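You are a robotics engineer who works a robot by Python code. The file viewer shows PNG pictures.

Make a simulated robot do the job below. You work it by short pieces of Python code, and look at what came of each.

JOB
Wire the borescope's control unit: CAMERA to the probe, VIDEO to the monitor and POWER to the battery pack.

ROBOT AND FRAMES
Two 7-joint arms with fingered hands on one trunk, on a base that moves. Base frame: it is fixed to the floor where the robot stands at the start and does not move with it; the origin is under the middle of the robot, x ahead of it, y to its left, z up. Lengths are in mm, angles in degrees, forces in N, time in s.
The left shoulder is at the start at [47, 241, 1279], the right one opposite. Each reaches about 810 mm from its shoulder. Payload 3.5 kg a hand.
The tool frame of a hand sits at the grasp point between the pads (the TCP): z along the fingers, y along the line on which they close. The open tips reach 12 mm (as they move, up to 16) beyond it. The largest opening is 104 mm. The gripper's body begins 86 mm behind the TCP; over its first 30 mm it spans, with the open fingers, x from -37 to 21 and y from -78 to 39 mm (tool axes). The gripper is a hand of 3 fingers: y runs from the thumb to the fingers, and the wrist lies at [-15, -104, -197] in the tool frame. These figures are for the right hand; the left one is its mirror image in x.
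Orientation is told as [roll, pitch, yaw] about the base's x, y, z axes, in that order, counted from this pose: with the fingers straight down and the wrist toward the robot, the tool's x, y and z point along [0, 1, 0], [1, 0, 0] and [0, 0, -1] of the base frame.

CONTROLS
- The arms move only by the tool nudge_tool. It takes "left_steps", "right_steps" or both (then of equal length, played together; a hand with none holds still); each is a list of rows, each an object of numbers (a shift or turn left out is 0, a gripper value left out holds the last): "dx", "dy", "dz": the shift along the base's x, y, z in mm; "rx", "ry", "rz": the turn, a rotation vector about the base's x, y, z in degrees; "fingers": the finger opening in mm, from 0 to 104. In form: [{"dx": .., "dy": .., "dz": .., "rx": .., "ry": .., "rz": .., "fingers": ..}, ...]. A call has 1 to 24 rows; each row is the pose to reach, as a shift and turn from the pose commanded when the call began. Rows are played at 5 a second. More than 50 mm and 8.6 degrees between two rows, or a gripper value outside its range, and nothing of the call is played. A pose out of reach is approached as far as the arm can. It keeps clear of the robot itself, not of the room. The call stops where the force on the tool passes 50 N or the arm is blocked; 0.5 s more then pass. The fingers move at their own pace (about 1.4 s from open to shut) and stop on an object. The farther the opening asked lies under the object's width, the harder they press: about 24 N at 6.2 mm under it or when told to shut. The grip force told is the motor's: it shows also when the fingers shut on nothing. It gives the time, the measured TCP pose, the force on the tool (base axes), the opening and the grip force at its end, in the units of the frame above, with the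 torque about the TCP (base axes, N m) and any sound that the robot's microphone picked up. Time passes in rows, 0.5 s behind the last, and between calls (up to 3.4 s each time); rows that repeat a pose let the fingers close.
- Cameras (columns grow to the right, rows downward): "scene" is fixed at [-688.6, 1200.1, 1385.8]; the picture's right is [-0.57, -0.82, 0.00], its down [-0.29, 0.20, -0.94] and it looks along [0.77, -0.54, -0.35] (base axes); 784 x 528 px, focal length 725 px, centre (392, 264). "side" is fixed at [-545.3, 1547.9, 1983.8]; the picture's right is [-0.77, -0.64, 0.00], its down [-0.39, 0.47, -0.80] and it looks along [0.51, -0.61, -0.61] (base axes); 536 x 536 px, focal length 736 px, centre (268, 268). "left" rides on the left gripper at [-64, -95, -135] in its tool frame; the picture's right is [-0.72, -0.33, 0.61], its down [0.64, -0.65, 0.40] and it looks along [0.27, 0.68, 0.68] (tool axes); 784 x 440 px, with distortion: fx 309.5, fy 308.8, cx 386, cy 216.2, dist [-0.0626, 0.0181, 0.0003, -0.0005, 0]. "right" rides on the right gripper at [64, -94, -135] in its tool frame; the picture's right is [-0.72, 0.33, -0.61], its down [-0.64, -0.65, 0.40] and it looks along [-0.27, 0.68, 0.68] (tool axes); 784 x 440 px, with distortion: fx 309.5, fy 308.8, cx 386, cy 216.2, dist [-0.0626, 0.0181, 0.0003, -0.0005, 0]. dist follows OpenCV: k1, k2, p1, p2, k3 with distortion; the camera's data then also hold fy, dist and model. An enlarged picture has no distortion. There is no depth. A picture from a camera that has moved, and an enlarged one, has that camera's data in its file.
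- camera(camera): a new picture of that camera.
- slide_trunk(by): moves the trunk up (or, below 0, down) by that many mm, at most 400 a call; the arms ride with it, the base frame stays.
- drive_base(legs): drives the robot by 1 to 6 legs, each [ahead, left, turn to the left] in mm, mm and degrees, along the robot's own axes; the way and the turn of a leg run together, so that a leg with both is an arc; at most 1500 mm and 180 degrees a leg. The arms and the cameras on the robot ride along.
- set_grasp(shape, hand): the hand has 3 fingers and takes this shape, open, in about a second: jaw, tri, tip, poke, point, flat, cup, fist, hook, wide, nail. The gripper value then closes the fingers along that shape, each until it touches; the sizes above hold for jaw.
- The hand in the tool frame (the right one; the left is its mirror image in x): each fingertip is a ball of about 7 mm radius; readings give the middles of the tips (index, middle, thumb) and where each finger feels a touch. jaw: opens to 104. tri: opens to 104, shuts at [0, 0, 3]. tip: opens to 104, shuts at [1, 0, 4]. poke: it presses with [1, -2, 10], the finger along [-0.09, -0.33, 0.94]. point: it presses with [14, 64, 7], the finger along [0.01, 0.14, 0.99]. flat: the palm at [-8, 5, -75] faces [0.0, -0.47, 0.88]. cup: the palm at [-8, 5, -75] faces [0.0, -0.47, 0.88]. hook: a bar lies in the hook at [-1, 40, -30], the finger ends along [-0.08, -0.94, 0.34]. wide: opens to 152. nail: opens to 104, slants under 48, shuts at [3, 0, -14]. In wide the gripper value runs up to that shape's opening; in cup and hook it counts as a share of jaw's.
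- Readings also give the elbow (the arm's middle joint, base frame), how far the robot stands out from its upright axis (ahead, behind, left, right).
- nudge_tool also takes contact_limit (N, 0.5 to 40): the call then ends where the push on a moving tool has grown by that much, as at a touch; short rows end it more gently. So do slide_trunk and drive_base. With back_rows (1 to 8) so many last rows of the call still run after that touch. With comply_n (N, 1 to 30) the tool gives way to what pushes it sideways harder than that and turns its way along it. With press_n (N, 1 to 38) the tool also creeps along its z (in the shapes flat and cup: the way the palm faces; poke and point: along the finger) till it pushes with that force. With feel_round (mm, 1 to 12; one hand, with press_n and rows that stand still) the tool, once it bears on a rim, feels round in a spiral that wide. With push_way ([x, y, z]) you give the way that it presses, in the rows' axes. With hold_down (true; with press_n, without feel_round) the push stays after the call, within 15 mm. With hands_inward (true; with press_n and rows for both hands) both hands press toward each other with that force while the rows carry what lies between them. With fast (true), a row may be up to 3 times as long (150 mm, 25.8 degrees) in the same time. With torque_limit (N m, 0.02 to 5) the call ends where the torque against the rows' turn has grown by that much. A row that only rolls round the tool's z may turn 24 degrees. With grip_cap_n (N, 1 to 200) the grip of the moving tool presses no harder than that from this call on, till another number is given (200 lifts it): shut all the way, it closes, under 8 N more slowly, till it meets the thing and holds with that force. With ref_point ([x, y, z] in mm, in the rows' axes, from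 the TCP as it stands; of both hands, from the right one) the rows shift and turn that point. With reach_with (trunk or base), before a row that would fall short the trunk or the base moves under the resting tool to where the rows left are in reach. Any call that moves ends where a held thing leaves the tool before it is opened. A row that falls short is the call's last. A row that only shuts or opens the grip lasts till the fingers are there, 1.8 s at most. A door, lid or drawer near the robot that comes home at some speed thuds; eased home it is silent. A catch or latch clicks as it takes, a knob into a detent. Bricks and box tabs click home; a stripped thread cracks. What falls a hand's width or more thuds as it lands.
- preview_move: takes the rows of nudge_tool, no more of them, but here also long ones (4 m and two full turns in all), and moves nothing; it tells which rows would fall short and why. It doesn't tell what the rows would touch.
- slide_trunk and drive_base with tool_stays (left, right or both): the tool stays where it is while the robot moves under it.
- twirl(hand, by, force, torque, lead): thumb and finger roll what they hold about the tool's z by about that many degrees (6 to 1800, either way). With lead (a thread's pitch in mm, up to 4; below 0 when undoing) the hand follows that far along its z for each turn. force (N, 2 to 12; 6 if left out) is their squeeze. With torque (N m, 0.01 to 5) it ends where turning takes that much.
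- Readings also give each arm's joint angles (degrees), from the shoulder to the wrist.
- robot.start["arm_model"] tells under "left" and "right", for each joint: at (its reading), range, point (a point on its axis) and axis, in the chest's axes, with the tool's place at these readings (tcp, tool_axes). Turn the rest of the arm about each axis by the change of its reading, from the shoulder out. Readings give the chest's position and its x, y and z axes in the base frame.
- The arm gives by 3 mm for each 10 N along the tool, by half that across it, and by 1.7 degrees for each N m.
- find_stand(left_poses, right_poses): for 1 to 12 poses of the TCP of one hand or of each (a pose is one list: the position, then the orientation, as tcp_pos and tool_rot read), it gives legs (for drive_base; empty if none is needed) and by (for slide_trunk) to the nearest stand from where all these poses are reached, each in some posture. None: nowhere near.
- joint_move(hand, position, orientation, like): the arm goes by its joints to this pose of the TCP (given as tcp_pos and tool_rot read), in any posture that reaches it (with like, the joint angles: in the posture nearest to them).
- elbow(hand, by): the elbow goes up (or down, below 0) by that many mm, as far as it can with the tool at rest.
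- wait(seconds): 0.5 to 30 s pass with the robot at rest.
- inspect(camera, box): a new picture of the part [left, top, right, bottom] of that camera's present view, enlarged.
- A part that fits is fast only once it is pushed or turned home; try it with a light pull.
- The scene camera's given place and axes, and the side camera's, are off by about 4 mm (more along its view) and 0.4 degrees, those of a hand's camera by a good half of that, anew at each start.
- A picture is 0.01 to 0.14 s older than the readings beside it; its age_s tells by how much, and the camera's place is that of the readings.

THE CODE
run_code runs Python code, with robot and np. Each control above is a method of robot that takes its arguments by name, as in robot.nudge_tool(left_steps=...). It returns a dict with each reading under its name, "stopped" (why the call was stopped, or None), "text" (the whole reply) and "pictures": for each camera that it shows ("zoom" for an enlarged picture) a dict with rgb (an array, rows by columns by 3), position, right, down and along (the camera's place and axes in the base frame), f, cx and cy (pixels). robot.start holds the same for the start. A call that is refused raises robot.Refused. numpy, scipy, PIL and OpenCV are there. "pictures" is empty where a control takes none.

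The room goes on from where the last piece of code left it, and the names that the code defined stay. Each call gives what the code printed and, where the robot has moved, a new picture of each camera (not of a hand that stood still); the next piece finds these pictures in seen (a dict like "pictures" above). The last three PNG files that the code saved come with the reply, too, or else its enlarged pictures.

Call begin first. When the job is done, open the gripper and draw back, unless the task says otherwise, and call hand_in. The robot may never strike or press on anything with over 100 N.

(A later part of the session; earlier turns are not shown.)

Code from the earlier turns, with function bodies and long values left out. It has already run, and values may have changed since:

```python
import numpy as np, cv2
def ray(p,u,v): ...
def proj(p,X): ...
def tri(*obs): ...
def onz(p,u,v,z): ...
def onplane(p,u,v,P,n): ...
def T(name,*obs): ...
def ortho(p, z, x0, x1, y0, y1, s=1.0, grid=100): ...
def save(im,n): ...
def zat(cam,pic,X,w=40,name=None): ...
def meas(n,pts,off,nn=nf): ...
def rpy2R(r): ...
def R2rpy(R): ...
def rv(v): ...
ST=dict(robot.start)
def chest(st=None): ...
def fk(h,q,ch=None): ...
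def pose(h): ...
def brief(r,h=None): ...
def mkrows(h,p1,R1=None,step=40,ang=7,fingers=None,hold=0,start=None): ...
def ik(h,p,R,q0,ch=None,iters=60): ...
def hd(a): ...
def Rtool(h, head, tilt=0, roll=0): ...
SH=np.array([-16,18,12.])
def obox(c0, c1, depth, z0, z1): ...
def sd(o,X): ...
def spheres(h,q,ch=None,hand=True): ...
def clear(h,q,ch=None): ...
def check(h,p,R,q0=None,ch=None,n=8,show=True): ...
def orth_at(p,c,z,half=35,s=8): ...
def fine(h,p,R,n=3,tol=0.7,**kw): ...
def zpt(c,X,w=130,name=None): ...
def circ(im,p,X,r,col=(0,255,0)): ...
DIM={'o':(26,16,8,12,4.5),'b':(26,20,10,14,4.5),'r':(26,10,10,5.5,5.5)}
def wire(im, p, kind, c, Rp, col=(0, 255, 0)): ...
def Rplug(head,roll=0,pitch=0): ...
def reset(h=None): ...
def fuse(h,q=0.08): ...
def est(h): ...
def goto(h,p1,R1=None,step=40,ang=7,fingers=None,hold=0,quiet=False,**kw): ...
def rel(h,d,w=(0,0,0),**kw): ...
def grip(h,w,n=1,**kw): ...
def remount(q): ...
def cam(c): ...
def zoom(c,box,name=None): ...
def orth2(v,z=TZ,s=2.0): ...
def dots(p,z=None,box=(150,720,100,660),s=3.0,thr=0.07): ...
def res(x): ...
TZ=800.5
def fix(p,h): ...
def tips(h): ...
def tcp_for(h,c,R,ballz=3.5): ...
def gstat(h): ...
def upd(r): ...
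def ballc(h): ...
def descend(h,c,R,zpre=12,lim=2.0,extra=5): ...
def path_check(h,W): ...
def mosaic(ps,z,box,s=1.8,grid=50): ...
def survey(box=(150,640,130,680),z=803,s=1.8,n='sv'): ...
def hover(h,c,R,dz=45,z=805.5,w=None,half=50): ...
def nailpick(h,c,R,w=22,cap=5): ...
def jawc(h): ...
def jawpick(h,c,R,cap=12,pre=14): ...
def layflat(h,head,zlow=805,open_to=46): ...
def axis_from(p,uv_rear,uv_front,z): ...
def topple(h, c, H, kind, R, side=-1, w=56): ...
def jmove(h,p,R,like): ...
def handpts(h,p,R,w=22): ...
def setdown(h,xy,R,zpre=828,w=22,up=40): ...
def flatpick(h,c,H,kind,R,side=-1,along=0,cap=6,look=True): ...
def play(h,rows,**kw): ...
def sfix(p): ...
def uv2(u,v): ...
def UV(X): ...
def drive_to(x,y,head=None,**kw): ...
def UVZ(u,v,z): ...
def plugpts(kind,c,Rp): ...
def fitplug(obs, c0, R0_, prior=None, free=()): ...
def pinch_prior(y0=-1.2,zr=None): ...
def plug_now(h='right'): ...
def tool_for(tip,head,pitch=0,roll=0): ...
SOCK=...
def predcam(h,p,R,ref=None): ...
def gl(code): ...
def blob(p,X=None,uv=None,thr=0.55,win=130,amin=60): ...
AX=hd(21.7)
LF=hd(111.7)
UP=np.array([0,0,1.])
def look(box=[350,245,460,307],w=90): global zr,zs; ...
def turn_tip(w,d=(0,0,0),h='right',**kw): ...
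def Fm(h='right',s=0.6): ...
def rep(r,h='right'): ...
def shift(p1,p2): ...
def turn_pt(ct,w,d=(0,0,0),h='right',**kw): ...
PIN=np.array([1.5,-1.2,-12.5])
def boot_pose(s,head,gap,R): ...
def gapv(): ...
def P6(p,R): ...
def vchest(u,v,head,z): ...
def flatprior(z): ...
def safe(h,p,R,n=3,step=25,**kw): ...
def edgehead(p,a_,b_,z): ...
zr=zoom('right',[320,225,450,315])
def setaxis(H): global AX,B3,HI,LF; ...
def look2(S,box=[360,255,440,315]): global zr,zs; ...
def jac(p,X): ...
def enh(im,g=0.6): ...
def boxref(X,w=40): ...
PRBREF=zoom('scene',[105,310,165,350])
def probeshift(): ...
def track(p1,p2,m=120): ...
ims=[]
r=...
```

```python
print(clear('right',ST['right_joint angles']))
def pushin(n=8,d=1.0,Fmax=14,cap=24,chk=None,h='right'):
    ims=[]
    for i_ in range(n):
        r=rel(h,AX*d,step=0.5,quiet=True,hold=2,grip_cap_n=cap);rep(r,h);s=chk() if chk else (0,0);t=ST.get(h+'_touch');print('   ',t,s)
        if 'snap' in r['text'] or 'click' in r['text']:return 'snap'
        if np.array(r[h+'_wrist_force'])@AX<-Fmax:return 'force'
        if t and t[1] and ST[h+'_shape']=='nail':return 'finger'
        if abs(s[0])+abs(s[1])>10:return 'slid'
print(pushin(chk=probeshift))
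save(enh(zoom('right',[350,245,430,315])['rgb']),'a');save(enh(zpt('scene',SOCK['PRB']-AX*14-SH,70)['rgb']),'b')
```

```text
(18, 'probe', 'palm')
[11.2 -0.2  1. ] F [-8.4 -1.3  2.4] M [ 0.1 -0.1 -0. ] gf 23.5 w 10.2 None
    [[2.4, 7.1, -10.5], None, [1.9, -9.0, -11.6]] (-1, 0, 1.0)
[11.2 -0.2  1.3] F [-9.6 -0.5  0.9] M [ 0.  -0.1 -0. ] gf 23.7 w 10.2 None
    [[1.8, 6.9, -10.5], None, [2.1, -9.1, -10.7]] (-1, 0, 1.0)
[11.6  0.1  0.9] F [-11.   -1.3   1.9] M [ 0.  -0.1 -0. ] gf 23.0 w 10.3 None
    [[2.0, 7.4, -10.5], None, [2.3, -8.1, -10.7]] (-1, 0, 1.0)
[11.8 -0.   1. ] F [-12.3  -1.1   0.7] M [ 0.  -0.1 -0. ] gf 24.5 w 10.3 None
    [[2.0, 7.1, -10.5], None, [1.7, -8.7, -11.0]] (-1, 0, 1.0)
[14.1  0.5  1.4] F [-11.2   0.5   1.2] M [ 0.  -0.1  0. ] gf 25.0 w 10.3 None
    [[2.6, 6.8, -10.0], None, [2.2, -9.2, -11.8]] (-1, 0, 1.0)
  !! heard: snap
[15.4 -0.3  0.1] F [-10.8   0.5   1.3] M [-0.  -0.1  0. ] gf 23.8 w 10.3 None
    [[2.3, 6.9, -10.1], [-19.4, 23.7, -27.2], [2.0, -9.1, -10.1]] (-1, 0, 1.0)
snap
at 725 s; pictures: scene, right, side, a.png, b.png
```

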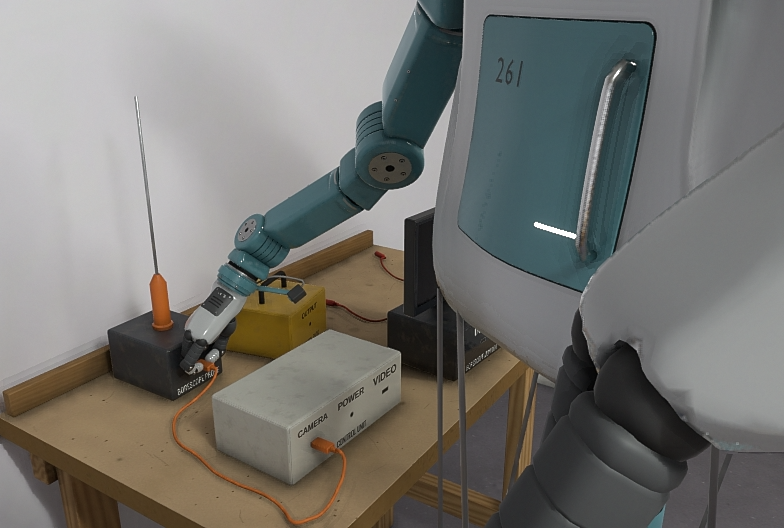

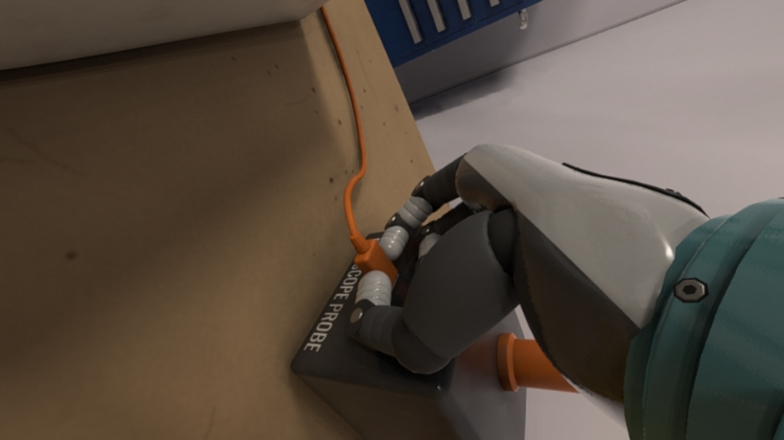

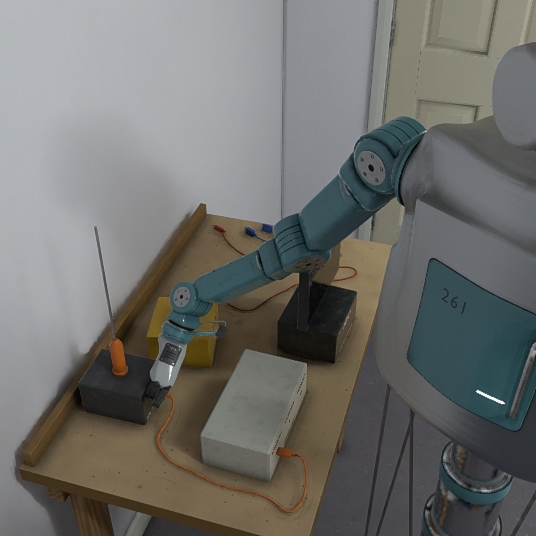

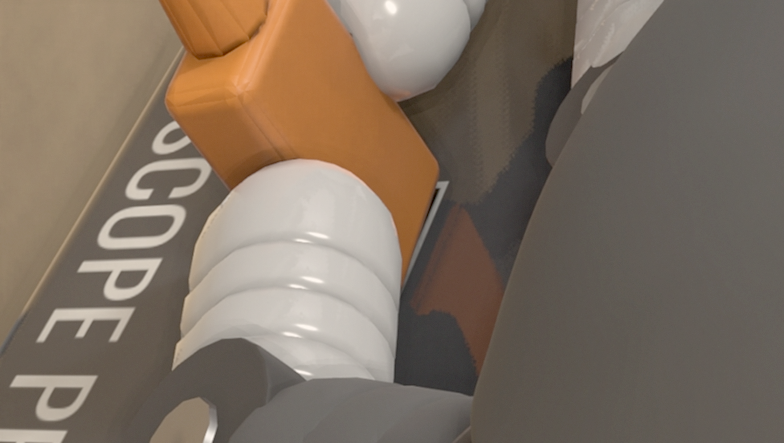

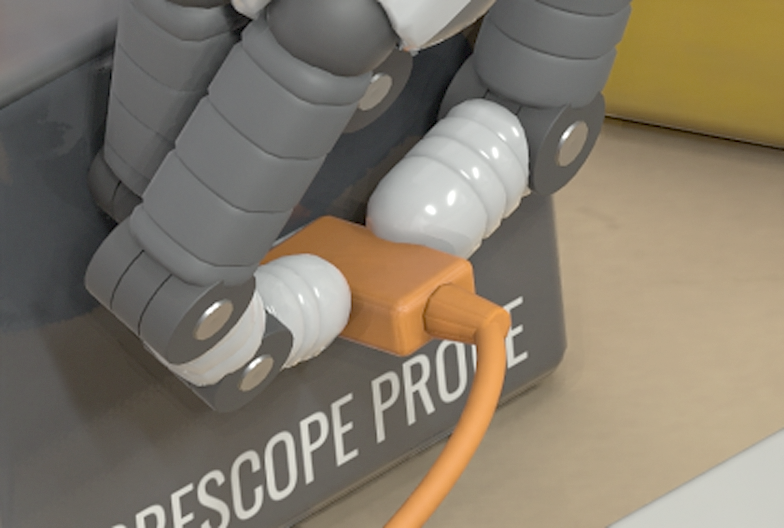

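```python
r=rel('right',-AX*6,step=1,quiet=True,hold=1);rep(r)
r=grip('right',24,3);rep(r)
r=rel('right',-AX*6,step=2,quiet=True,hold=1);rep(r)
r=grip('right',0,5,grip_cap_n=20);rep(r);gstat('right')
print(pushin(n=8,d=1.2,Fmax=9,cap=22,chk=probeshift))
z1=enh(zoom('right',[350,245,430,315])['rgb'])
def letgo(back=4,up=45,h='right'):
    r=rel(h,-AX*back,step=1,quiet=True,hold=1);rep(r,h)
    grip(h,30,4,grip_cap_n=12)
    r=rel(h,-AX*6+UP*up,step=8,quiet=True)
letgo(4)
rel('right',UP*45-LF*15,step=15,quiet=True)
save(np.vstack([z1,enh(zpt('right',SOCK['PRB']-AX*10,110)['rgb'])]),'a');save(enh(zpt('scene',SOCK['PRB']-AX*14-SH,60)['rgb']),'b');save(enh(zpt('side',SOCK['PRB']-AX*14-SH,44)['rgb']),'c')
```

```text
[est jump right [5.1 1.9 0.5] ]
[15.  -0.1  1.3] F [-0.3 -0.7 -0.1] M [ 0.  0. -0.] gf 10.5 w 10.2 None
[14.8 -0.   1.1] F [-0.5 -0.2  0.4] M [-0. -0.  0.] gf 0.0 w 24.1 None
[8.  0.7 2. ] F [-0.4  0.3 -0.1] M [-0. -0.  0.] gf 0.1 w 24.1 None
[7.2 0.9 2.2] F [-0.8  2.2  0.9] M [0. 0. 0.] gf 20.7 w 9.2 None
 grip w 9.2 gf 20.7 tips [[3.3, 12.3, -13.0], [-8.3, -3.9, -58.2], [2.5, -15.0, -15.2]] touch [[-0.1, 7.2, -9.0], None, [2.0, -9.0, -8.5]] F [-1.6, 1.7, 0.9]
[ 7.8 -0.1  1.6] F [-3.2 -2.5  2. ] M [ 0.  -0.  -0.1] gf 21.2 w 9.0 None
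    [[3.8, 7.0, -8.8], None, [1.8, -8.7, -10.0]] (-1, 0, 1.0)
[8.  0.  1.2] F [-5.1 -3.3  2.5] M [ 0.1 -0.1 -0.1] gf 22.2 w 9.0 None
    [[2.9, 6.3, -9.2], None, [2.4, -8.9, -9.7]] (-1, 0, 1.0)
[8.6 1.6 0.5] F [-5.6  2.1  1.5] M [-0.  -0.1  0.1] gf 22.9 w 8.4 None
    [[1.2, 6.8, -9.0], None, [2.2, -9.9, -9.2]] (-1, 0, 1.0)
[8.6 1.6 0.4] F [-6.5  1.6  1.6] M [-0.  -0.1  0.1] gf 22.2 w 8.4 None
    [[0.8, 6.4, -9.4], None, [2.3, -10.6, -9.0]] (-1, 0, 1.0)
[9.9 0.8 1.4] F [-7.6  1.5  2.3] M [-0.1 -0.1  0. ] gf 21.6 w 8.5 None
    [[0.9, 5.5, -8.9], None, [1.5, -9.7, -8.7]] (-2, 0, 1.0)
[10.   0.7  1.4] F [-10.8   2.4   1.8] M [-0.1 -0.1  0. ] gf 22.0 w 8.5 None
    [[1.0, 6.3, -8.6], None, [1.6, -8.5, -8.5]] (-2, 0, 1.0)
force
[10.   0.6  1.5] F [-4.9  2.   0.2] M [ 0. -0.  0.] gf 21.7 w 8.4 None
at 745 s; pictures: scene, right, side, a.png, b.png, c.png
```

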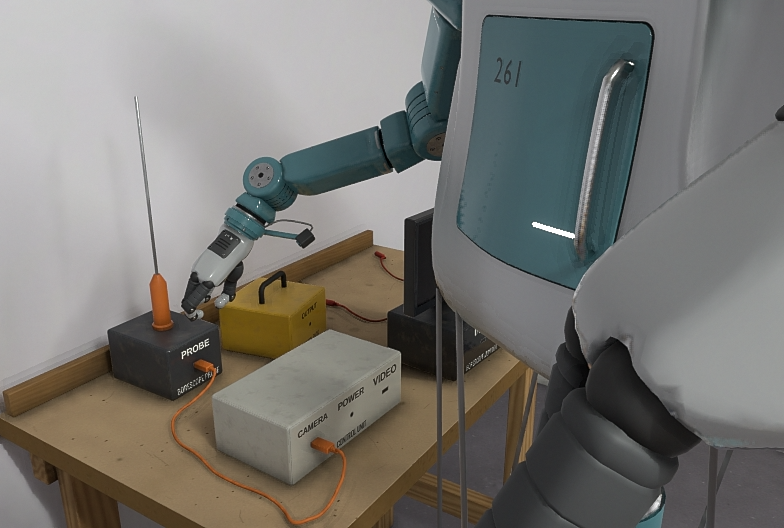

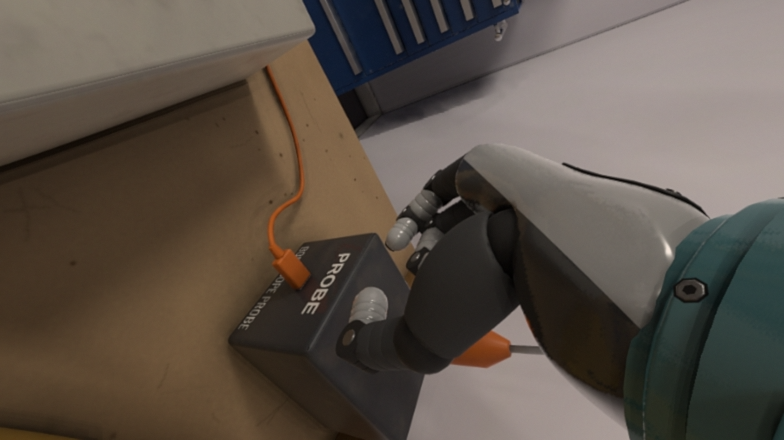

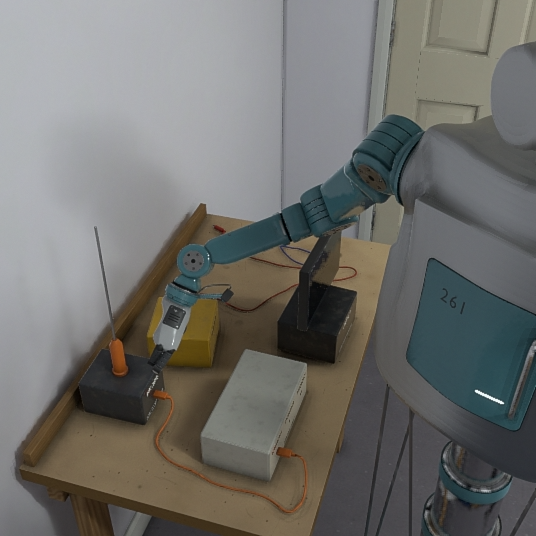

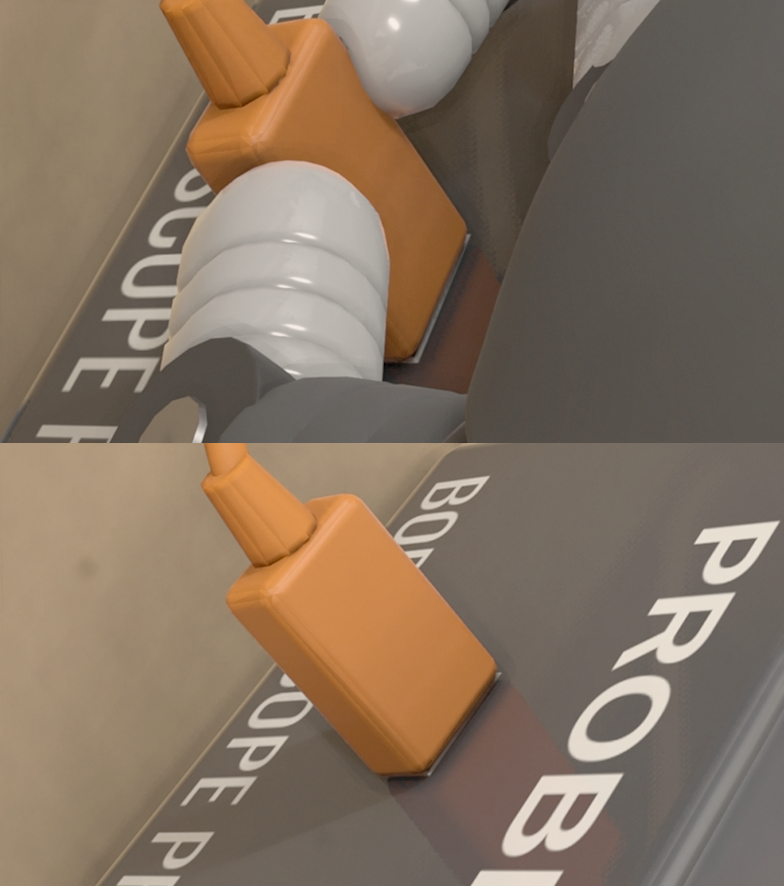

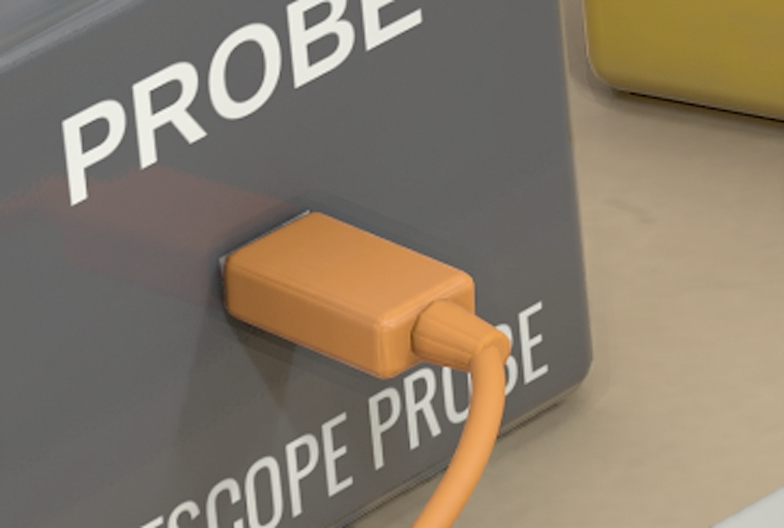

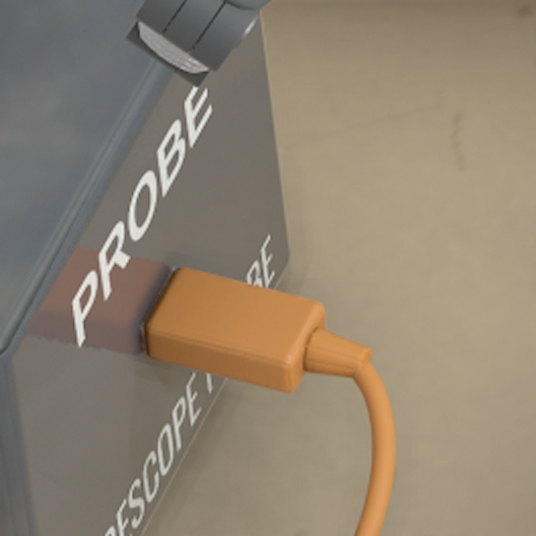

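```python
Rc_=Rtool('right',22,20,0)
W_=[(pose('right')[0]-AX*40+UP*120,Rc_),(UVZ(450,780,1200),Rc_)]
path_check('right',W_)
for p,R in W_: ok=safe('right',p,R,2)
print(ST['right_elbow'],ST['stands out'],pose('left')[0])
```

```text
err 0/0 end (114, 'rod', 'palm') worst (77, 'screen', 'fore') q [-45.  38.  42. 108.  74. -49. -64.] elbow [ 114.  488. 1272.]
err 26/26 end (193, 'screen', 'elbow') worst (128, 'rod', 'palm') q [-49.  55.  52. 140.  68. -65. -17.] elbow [ 177.  519. 1330.]
at [ 271.   842.1 1047.2] clear (111, 'rod', 'palm') q [-45.0, 37.8, 42.5, 107.7, 74.4, -49.6, -64.1]
  [est jump right [ 18.2  -4.5 -18.8] ]
  !! right hand out of reach, approached as far as the arm can: row 4 (row 4: joint 4 at its end (1 is at the shoulder); short by 7.0 mm and 0.0 degrees)
HALT None (147, 'screen', 'elbow')
t750 stopped=None
 right pos [143.2, 887.3, 1181.2] rot [-20.2, 0.0, 111.9] F [0.8, -0.6, -0.5] M [-0.01, 0.0, 0.01] w 29.7 gf 0.0 elbow [138.1, 502.6, 1280.5] q [-43.5, 43.1, 47.4, 144.0, 58.4, -69.9, -22.3]
[138.1, 502.6, 1280.5] [434.0, 240.0, 600.0, 535.0] [-650.  1075.8 1261.9]
at 750 s; pictures: scene, right, side
```

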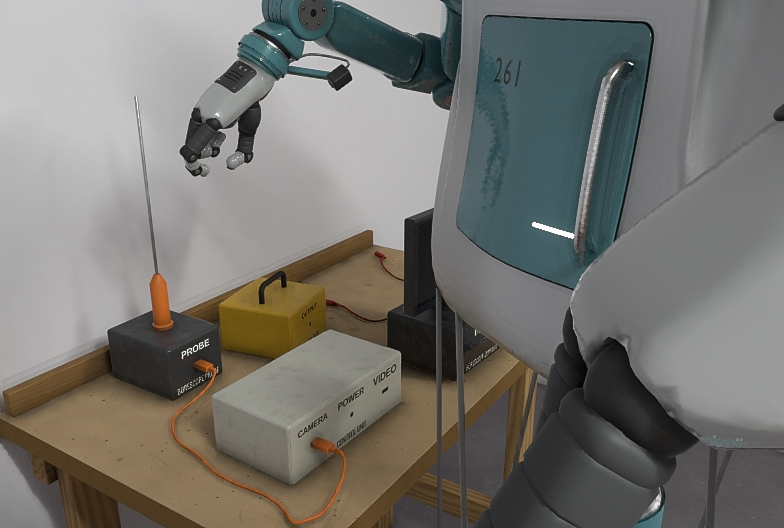

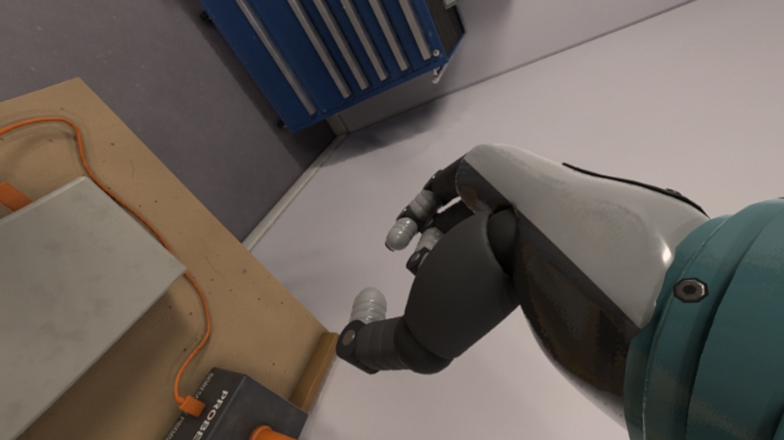

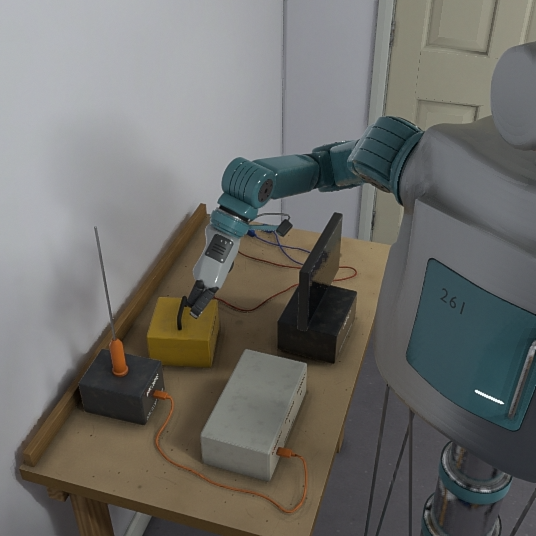

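```python
drive_to(*uv2(-25,20)[:2],80)
print(ST['right_elbow'],ST['right_joint angles'])
pb=zpt('side',np.array([480,250,805])-SH,170);save(pb['rgb'],'a')
rc=cam('right');save(mosaic([rc],803,(200,750,100,600),1.6),'b')
```

```text
base [-27.9, 2.1, 80.5] [-25.  12.] None right [422.9, 203.5, 1180.3] [468.  30.]
[406.6, -180.5, 1285.2] [-43.5, 43.0, 47.5, 144.0, 58.6, -69.9, -22.4]
at 754 s; pictures: scene, right, left, side, a.png, b.png
```

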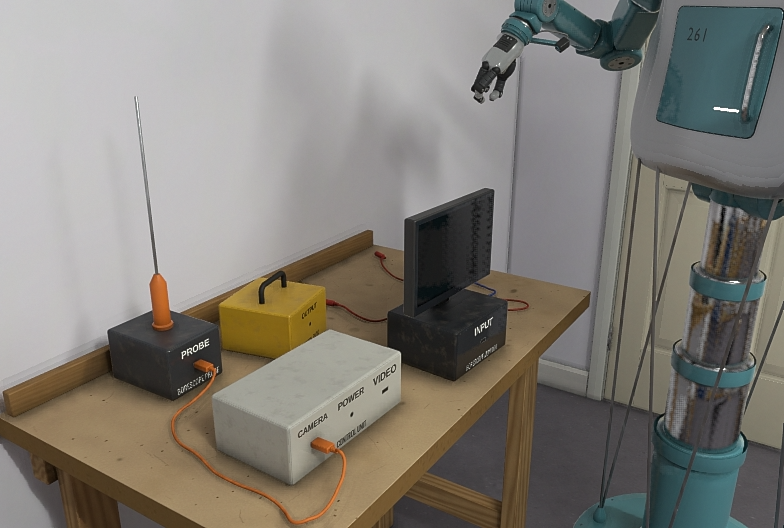

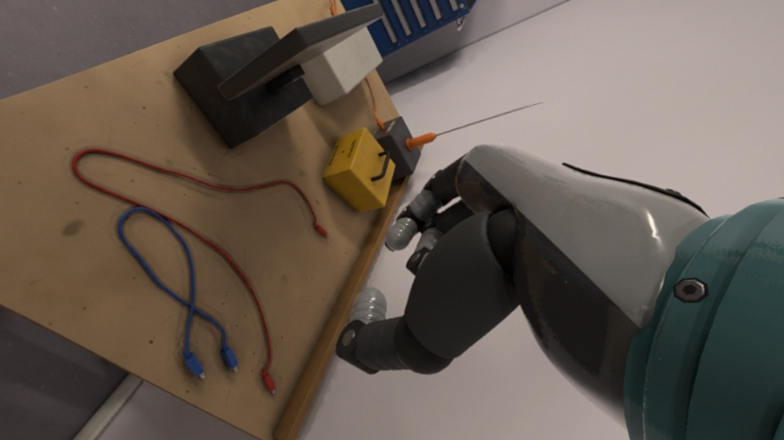

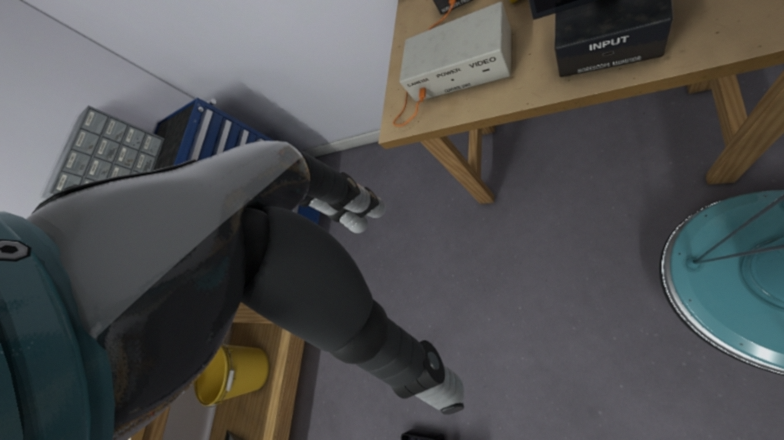

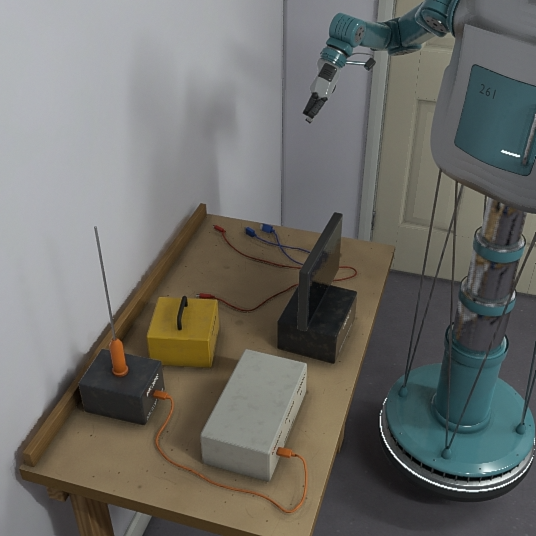

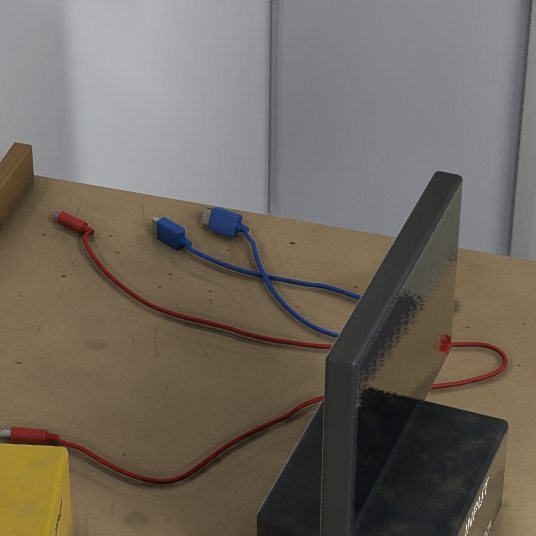

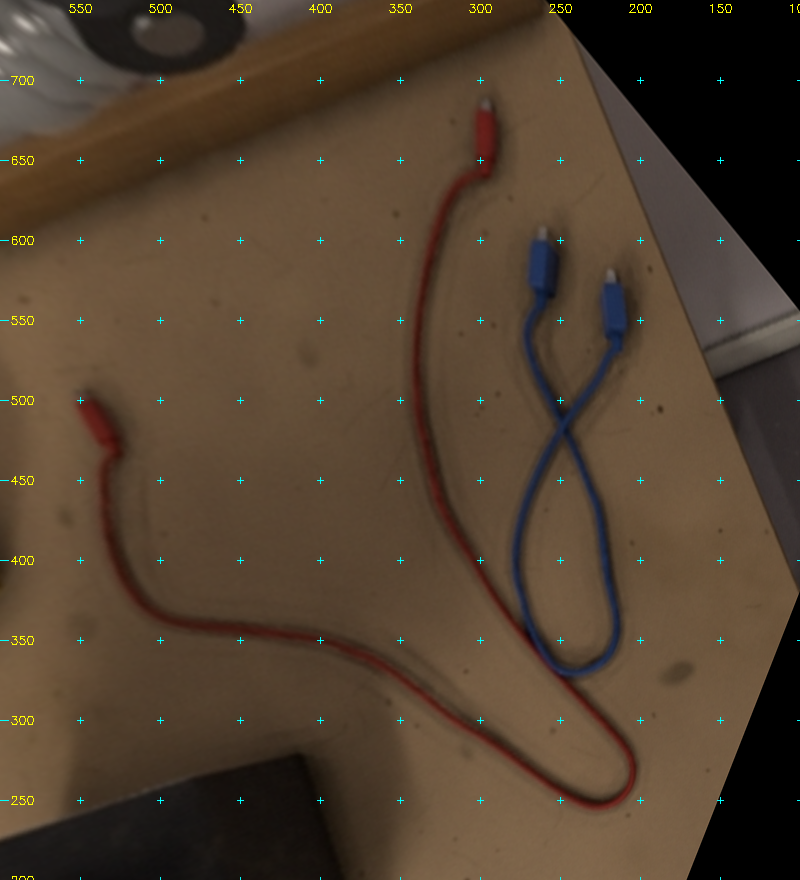

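```python
Rb=Rtool('right',5,18,0)
ok=safe('right',np.array([520,225,1080.]),Rb,2)
r=upd(robot.slide_trunk(by=-140));reset();print(r['stopped'],ST['chest position'],pose('right')[0])
ok=safe('right',np.array([545,235,890.]),Rb,2)
b1=zpt('right',[565,240,810],220);save(b1['rgb'],'a');save(orth_at(b1,[565,240],812,60,6),'b')
save(zpt('side',np.array([565,240,810])-SH,60)['rgb'],'c')
```

```text
at [ 521.6  224.9 1081.8] clear (232, 'wall', 'palm') q [-34.1, 41.4, 33.3, 118.5, 46.4, -57.3, -22.1]
None [-26.9, 21.6, 1305.8] [520.6 224.4 940.6]
at [545.8 234.7 890.3] clear (141, 'table', 'palm') q [-32.6, 44.9, 27.0, 107.1, 49.5, -44.6, -25.4]
at 760 s; pictures: scene, right, left, side, a.png, b.png, c.png
```

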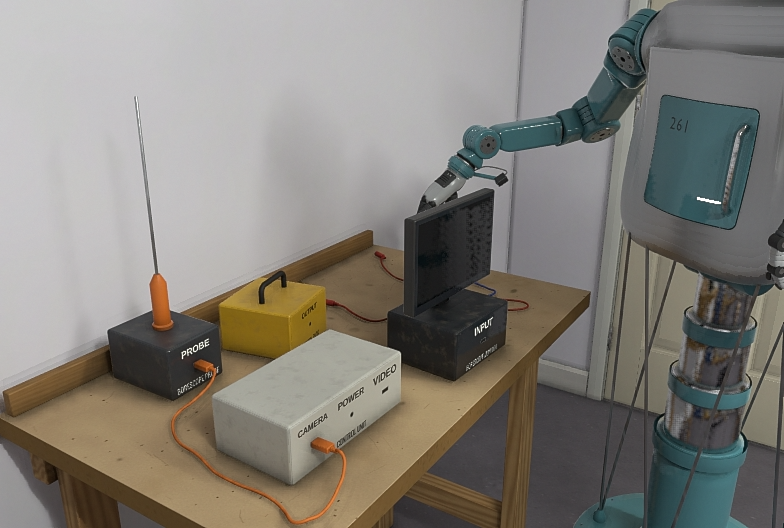

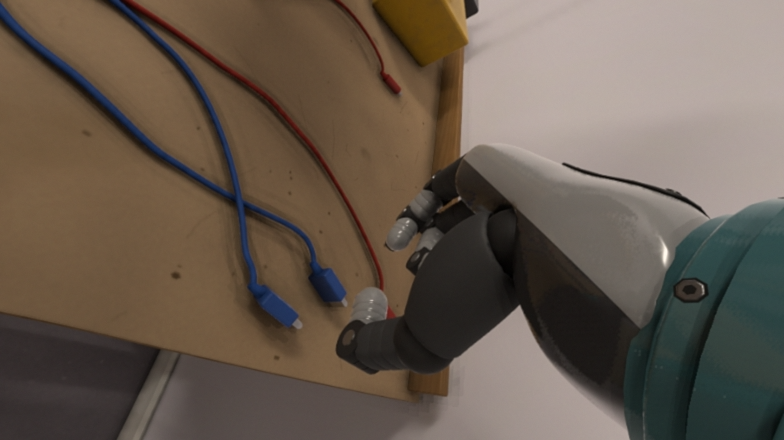

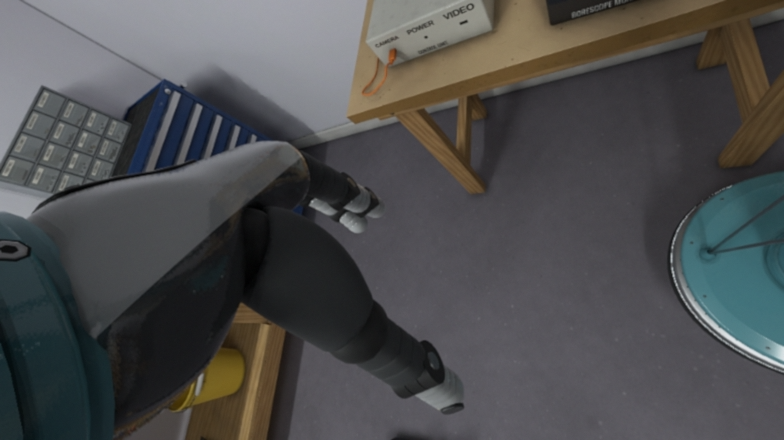

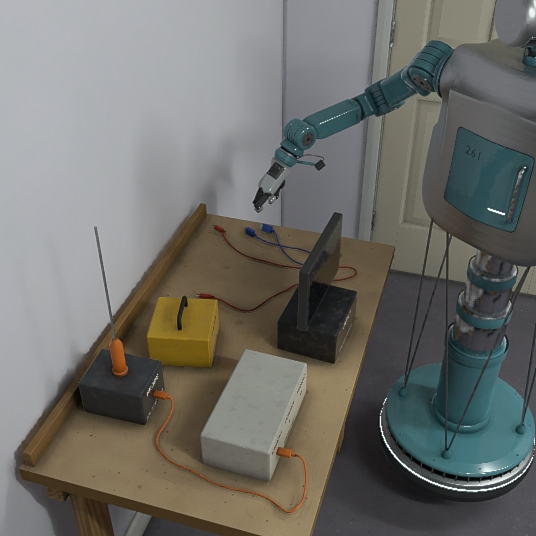

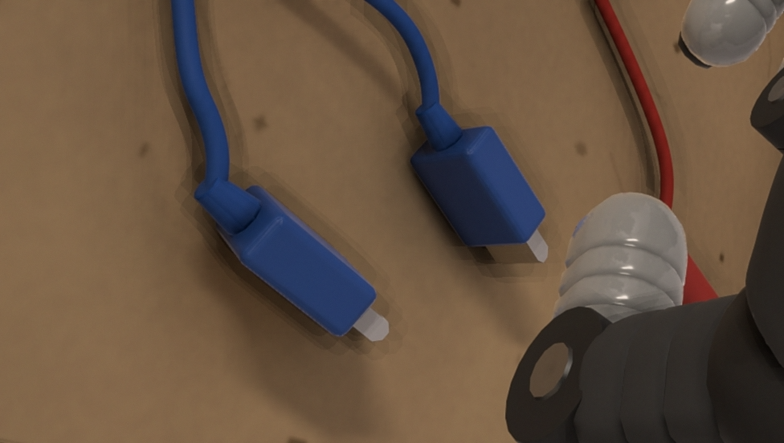

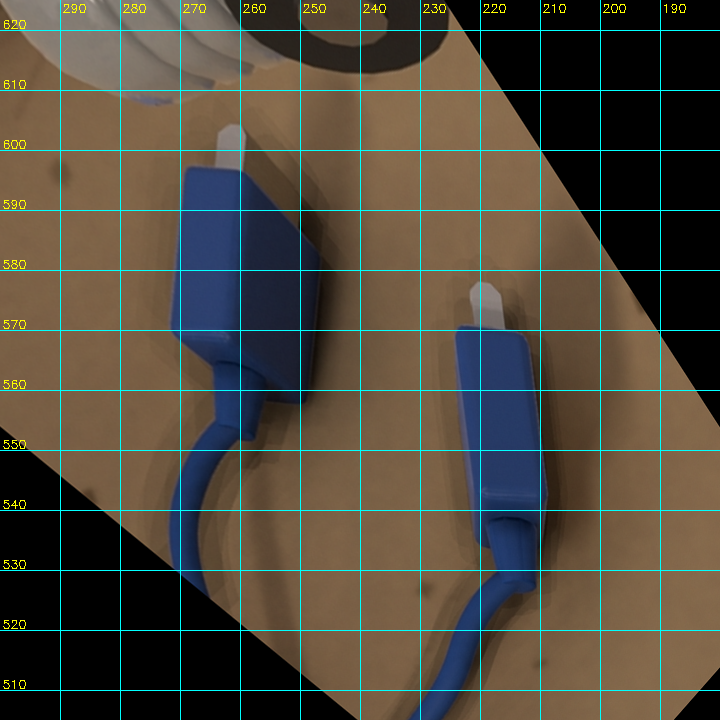

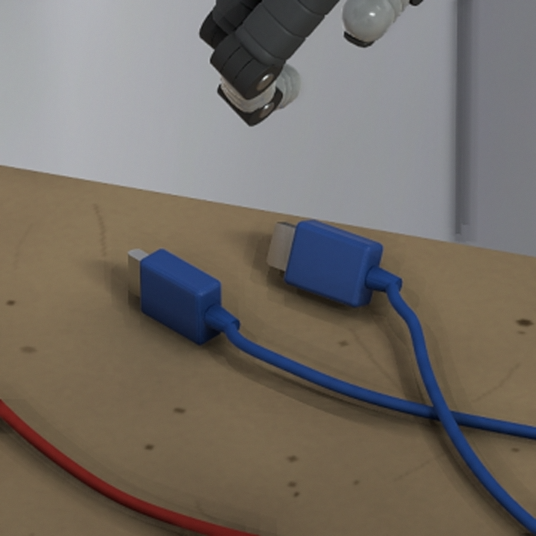

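```python
r=upd(robot.set_grasp(shape='jaw',hand='right'));reset()
def topple2(h,piv,H,kind,R,side=-1,w=56,th0=0,hold=6):
    L,W,T,_,_=DIM[kind];l=hd(H+90)*side
    grip(h,w,2);t=np.array(ST[h+'_fingertips']);fo=R@((t[0]+t[1])/2)
    piv=np.array([piv[0],piv[1],TZ]);a0,b0=-(T+6),W*0.7
    pts=[piv+l*(a0*np.cos(th)+b0*np.sin(th))+np.array([0,0,-a0*np.sin(th)+b0*np.cos(th)])-fo for th in np.radians(np.linspace(th0,90,10))]
    s=pts[0]-l*4
    check(h,s+[0,0,30],R)
    goto(h,s+[0,0,30],R,quiet=True);goto(h,s,R,step=8,quiet=True,contact_limit=3)
    p0=est(h)[0]
    pts.append(pts[-1]-[0,0,2]);pts.append(pts[-1]-[0,0,2])
    rows=[dict(zip(['dx','dy','dz'],map(float,q-p0))) for q in pts]
    r=play(h,rows+[rows[-1]],contact_limit=4);print(r['stopped']);gstat(h);print(tips(h))
    upd(robot.wait(seconds=hold));gstat(h)
B1=np.array([551,216.7,811]);H1=5.7
topple2('right',B1+hd(H1+90)*1.6,H1,'b',Rtool('right',H1,0,0),th0=20)
c_=B1-hd(H1+90)*8.4-UP*5.5
save(zpt('right',c_,160)['rgb'],'a');save(zpt('side',c_-SH,60)['rgb'],'c')
```

```text
err 0/0 end (107, 'table', 'palm') worst (107, 'table', 'palm') q [-33.  49.  27.  90.  84. -46. -48.] elbow [ 430. -128. 1137.]
stopped in row 11 (right hand): the force on the tool changed by as much as was asked; the commanded pose now lies on the row's line, as far along as the tool got
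 grip w 55.7 gf 0.0 tips [[5.7, 34.7, 3.9], [-10.7, 35.3, 4.1], [0.6, -36.0, 2.6]] touch [[10.0, 37.5, 12.4], None, None] F [0.6, -0.2, 2.7]
[[543.8 204.6 818.6]
 [560.1 206.8 818.5]
 [556.  134.7 819.8]]
 grip w 55.9 gf 0.1 tips [[5.7, 34.7, 3.9], [-10.7, 35.3, 4.1], [0.6, -36.0, 2.6]] touch None F [-0.9, -1.1, 0.3]
at 774 s; pictures: scene, right, side, a.png, c.png
```

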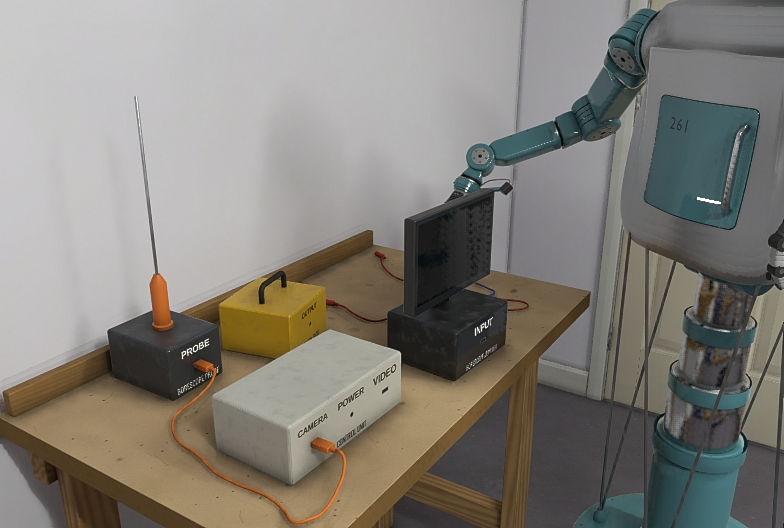

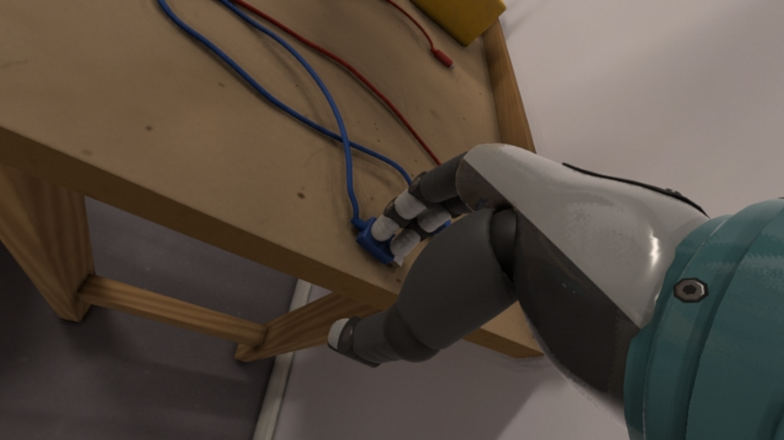

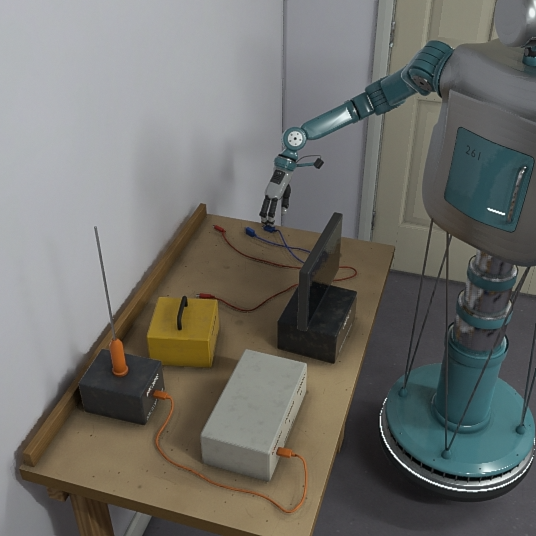

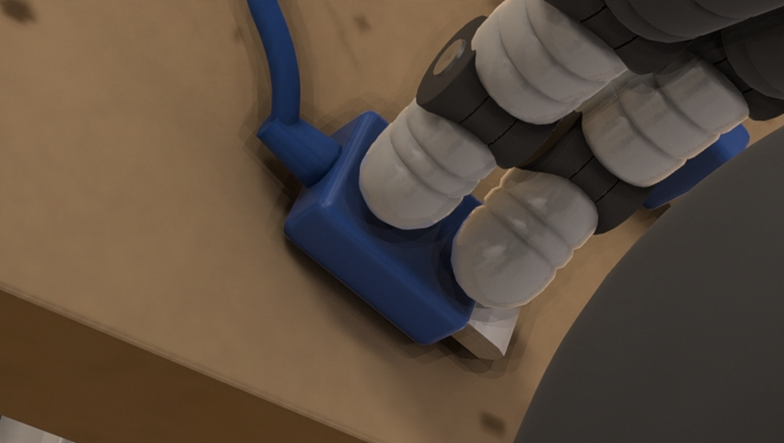

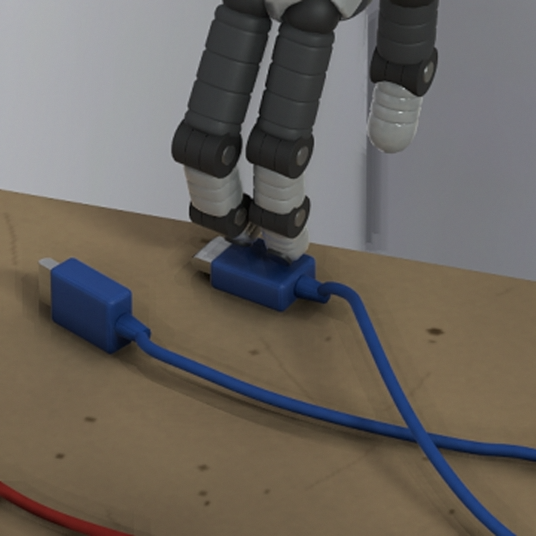

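```python
pz=zpt('right',c_,160)
K=np.array([onz(pz,*uv,810.5) for uv in ((375,110),(325,206),(472,320))]);print(K)
cB=(K[0]+K[2])/2;d_=K[2]-K[1];HB=np.degrees(np.arctan2(d_[1],d_[0]));print(cB,HB,np.linalg.norm(d_),np.linalg.norm(K[0]-K[1]))
rel('right',UP*30,step=6,quiet=True)
r=upd(robot.set_grasp(shape='nail',hand='right'));reset()
Rk=Rtool('right',HB,24,0)
goto('right',cB+UP*40-Rk@PIN,Rk,fingers=33,quiet=True)
p2=zpt('right',cB,150);save(orth_at(p2,cB,810.5,40,8),'a');save(p2['rgb'],'b');save(zpt('side',c_-SH,60)['rgb'],'c')
```

```text
[[538.6 216.2 810.5]
 [540.8 197.1 810.5]
 [567.5 201.5 810.5]]
[553.1 208.8 810.5] 9.320666088672066 27.057121226943682 19.281444195963786
at 778 s; pictures: scene, right, side, a.png, b.png, c.png
```

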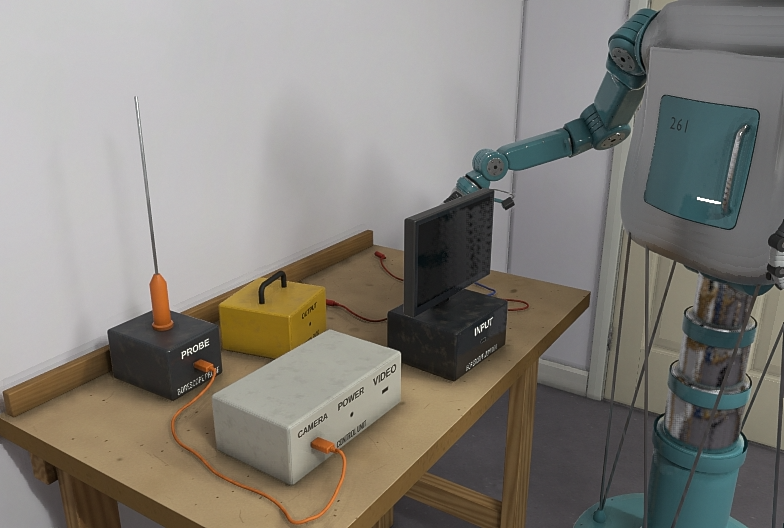

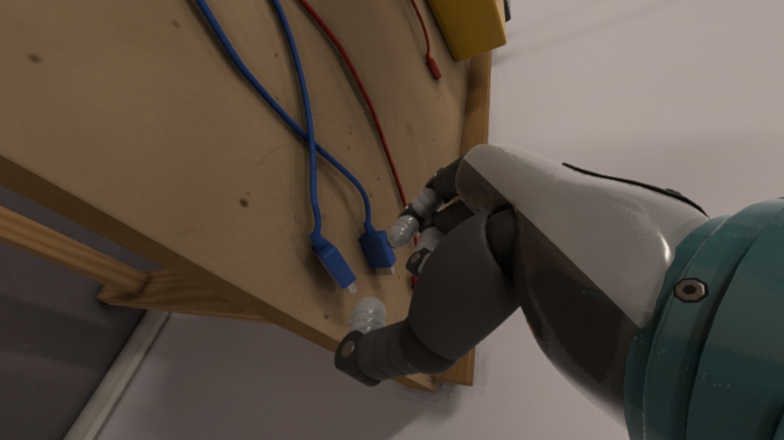

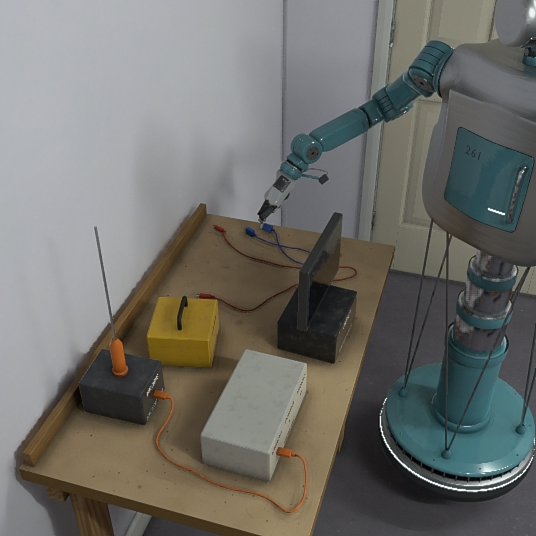

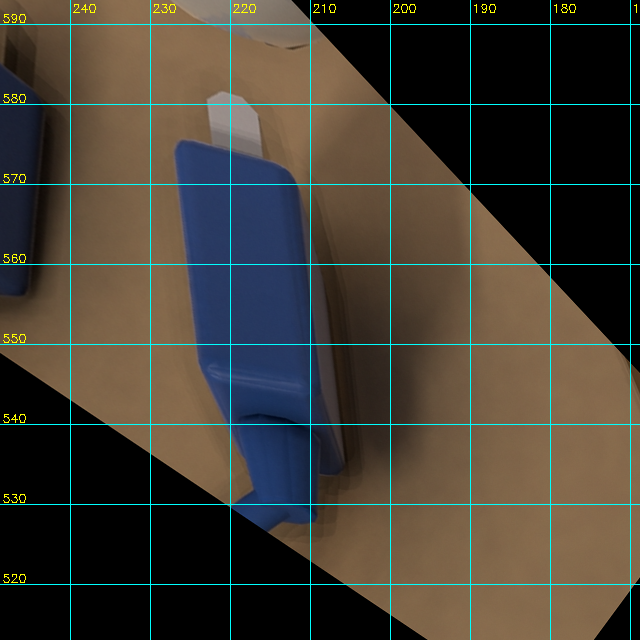

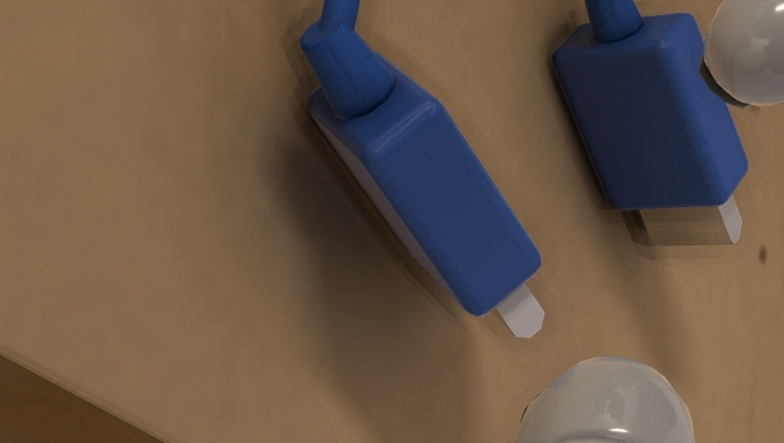

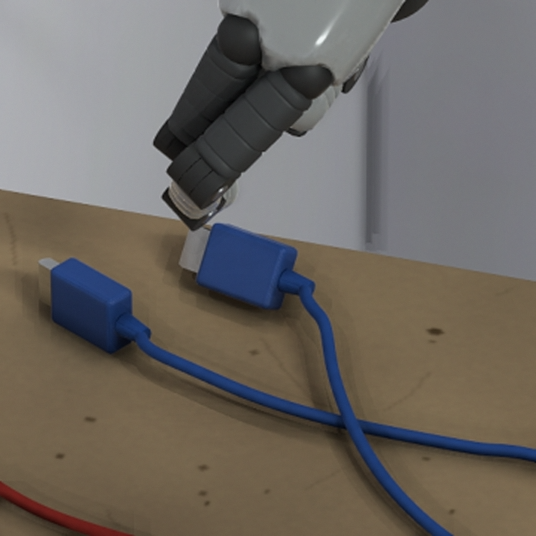

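```python
rel('right',UP*15,quiet=True)
r=upd(robot.set_grasp(shape='tip',hand='right'));reset()
for w_ in (20,2):
    grip('right',w_,6,grip_cap_n=10);gstat('right')
p2=zpt('right',B1,150);save(orth_at(p2,B1,811.5,40,8),'a');save(cam('right')['rgb'],'b')
```

```text
grip w 20.0 gf 0.1 tips [[1.1, 15.4, 3.1], [-9.2, -3.4, -47.2], [-0.3, -18.3, 3.5]] touch None F [-0.1, 0.1, 0.7]
 grip w 0.0 gf 10.3 tips [[2.8, 4.6, 4.8], [-8.8, -2.7, -57.9], [0.2, -5.1, 2.2]] touch None F [0.6, 0.2, -0.5]
at 785 s; pictures: scene, right, side, a.png, b.png
```

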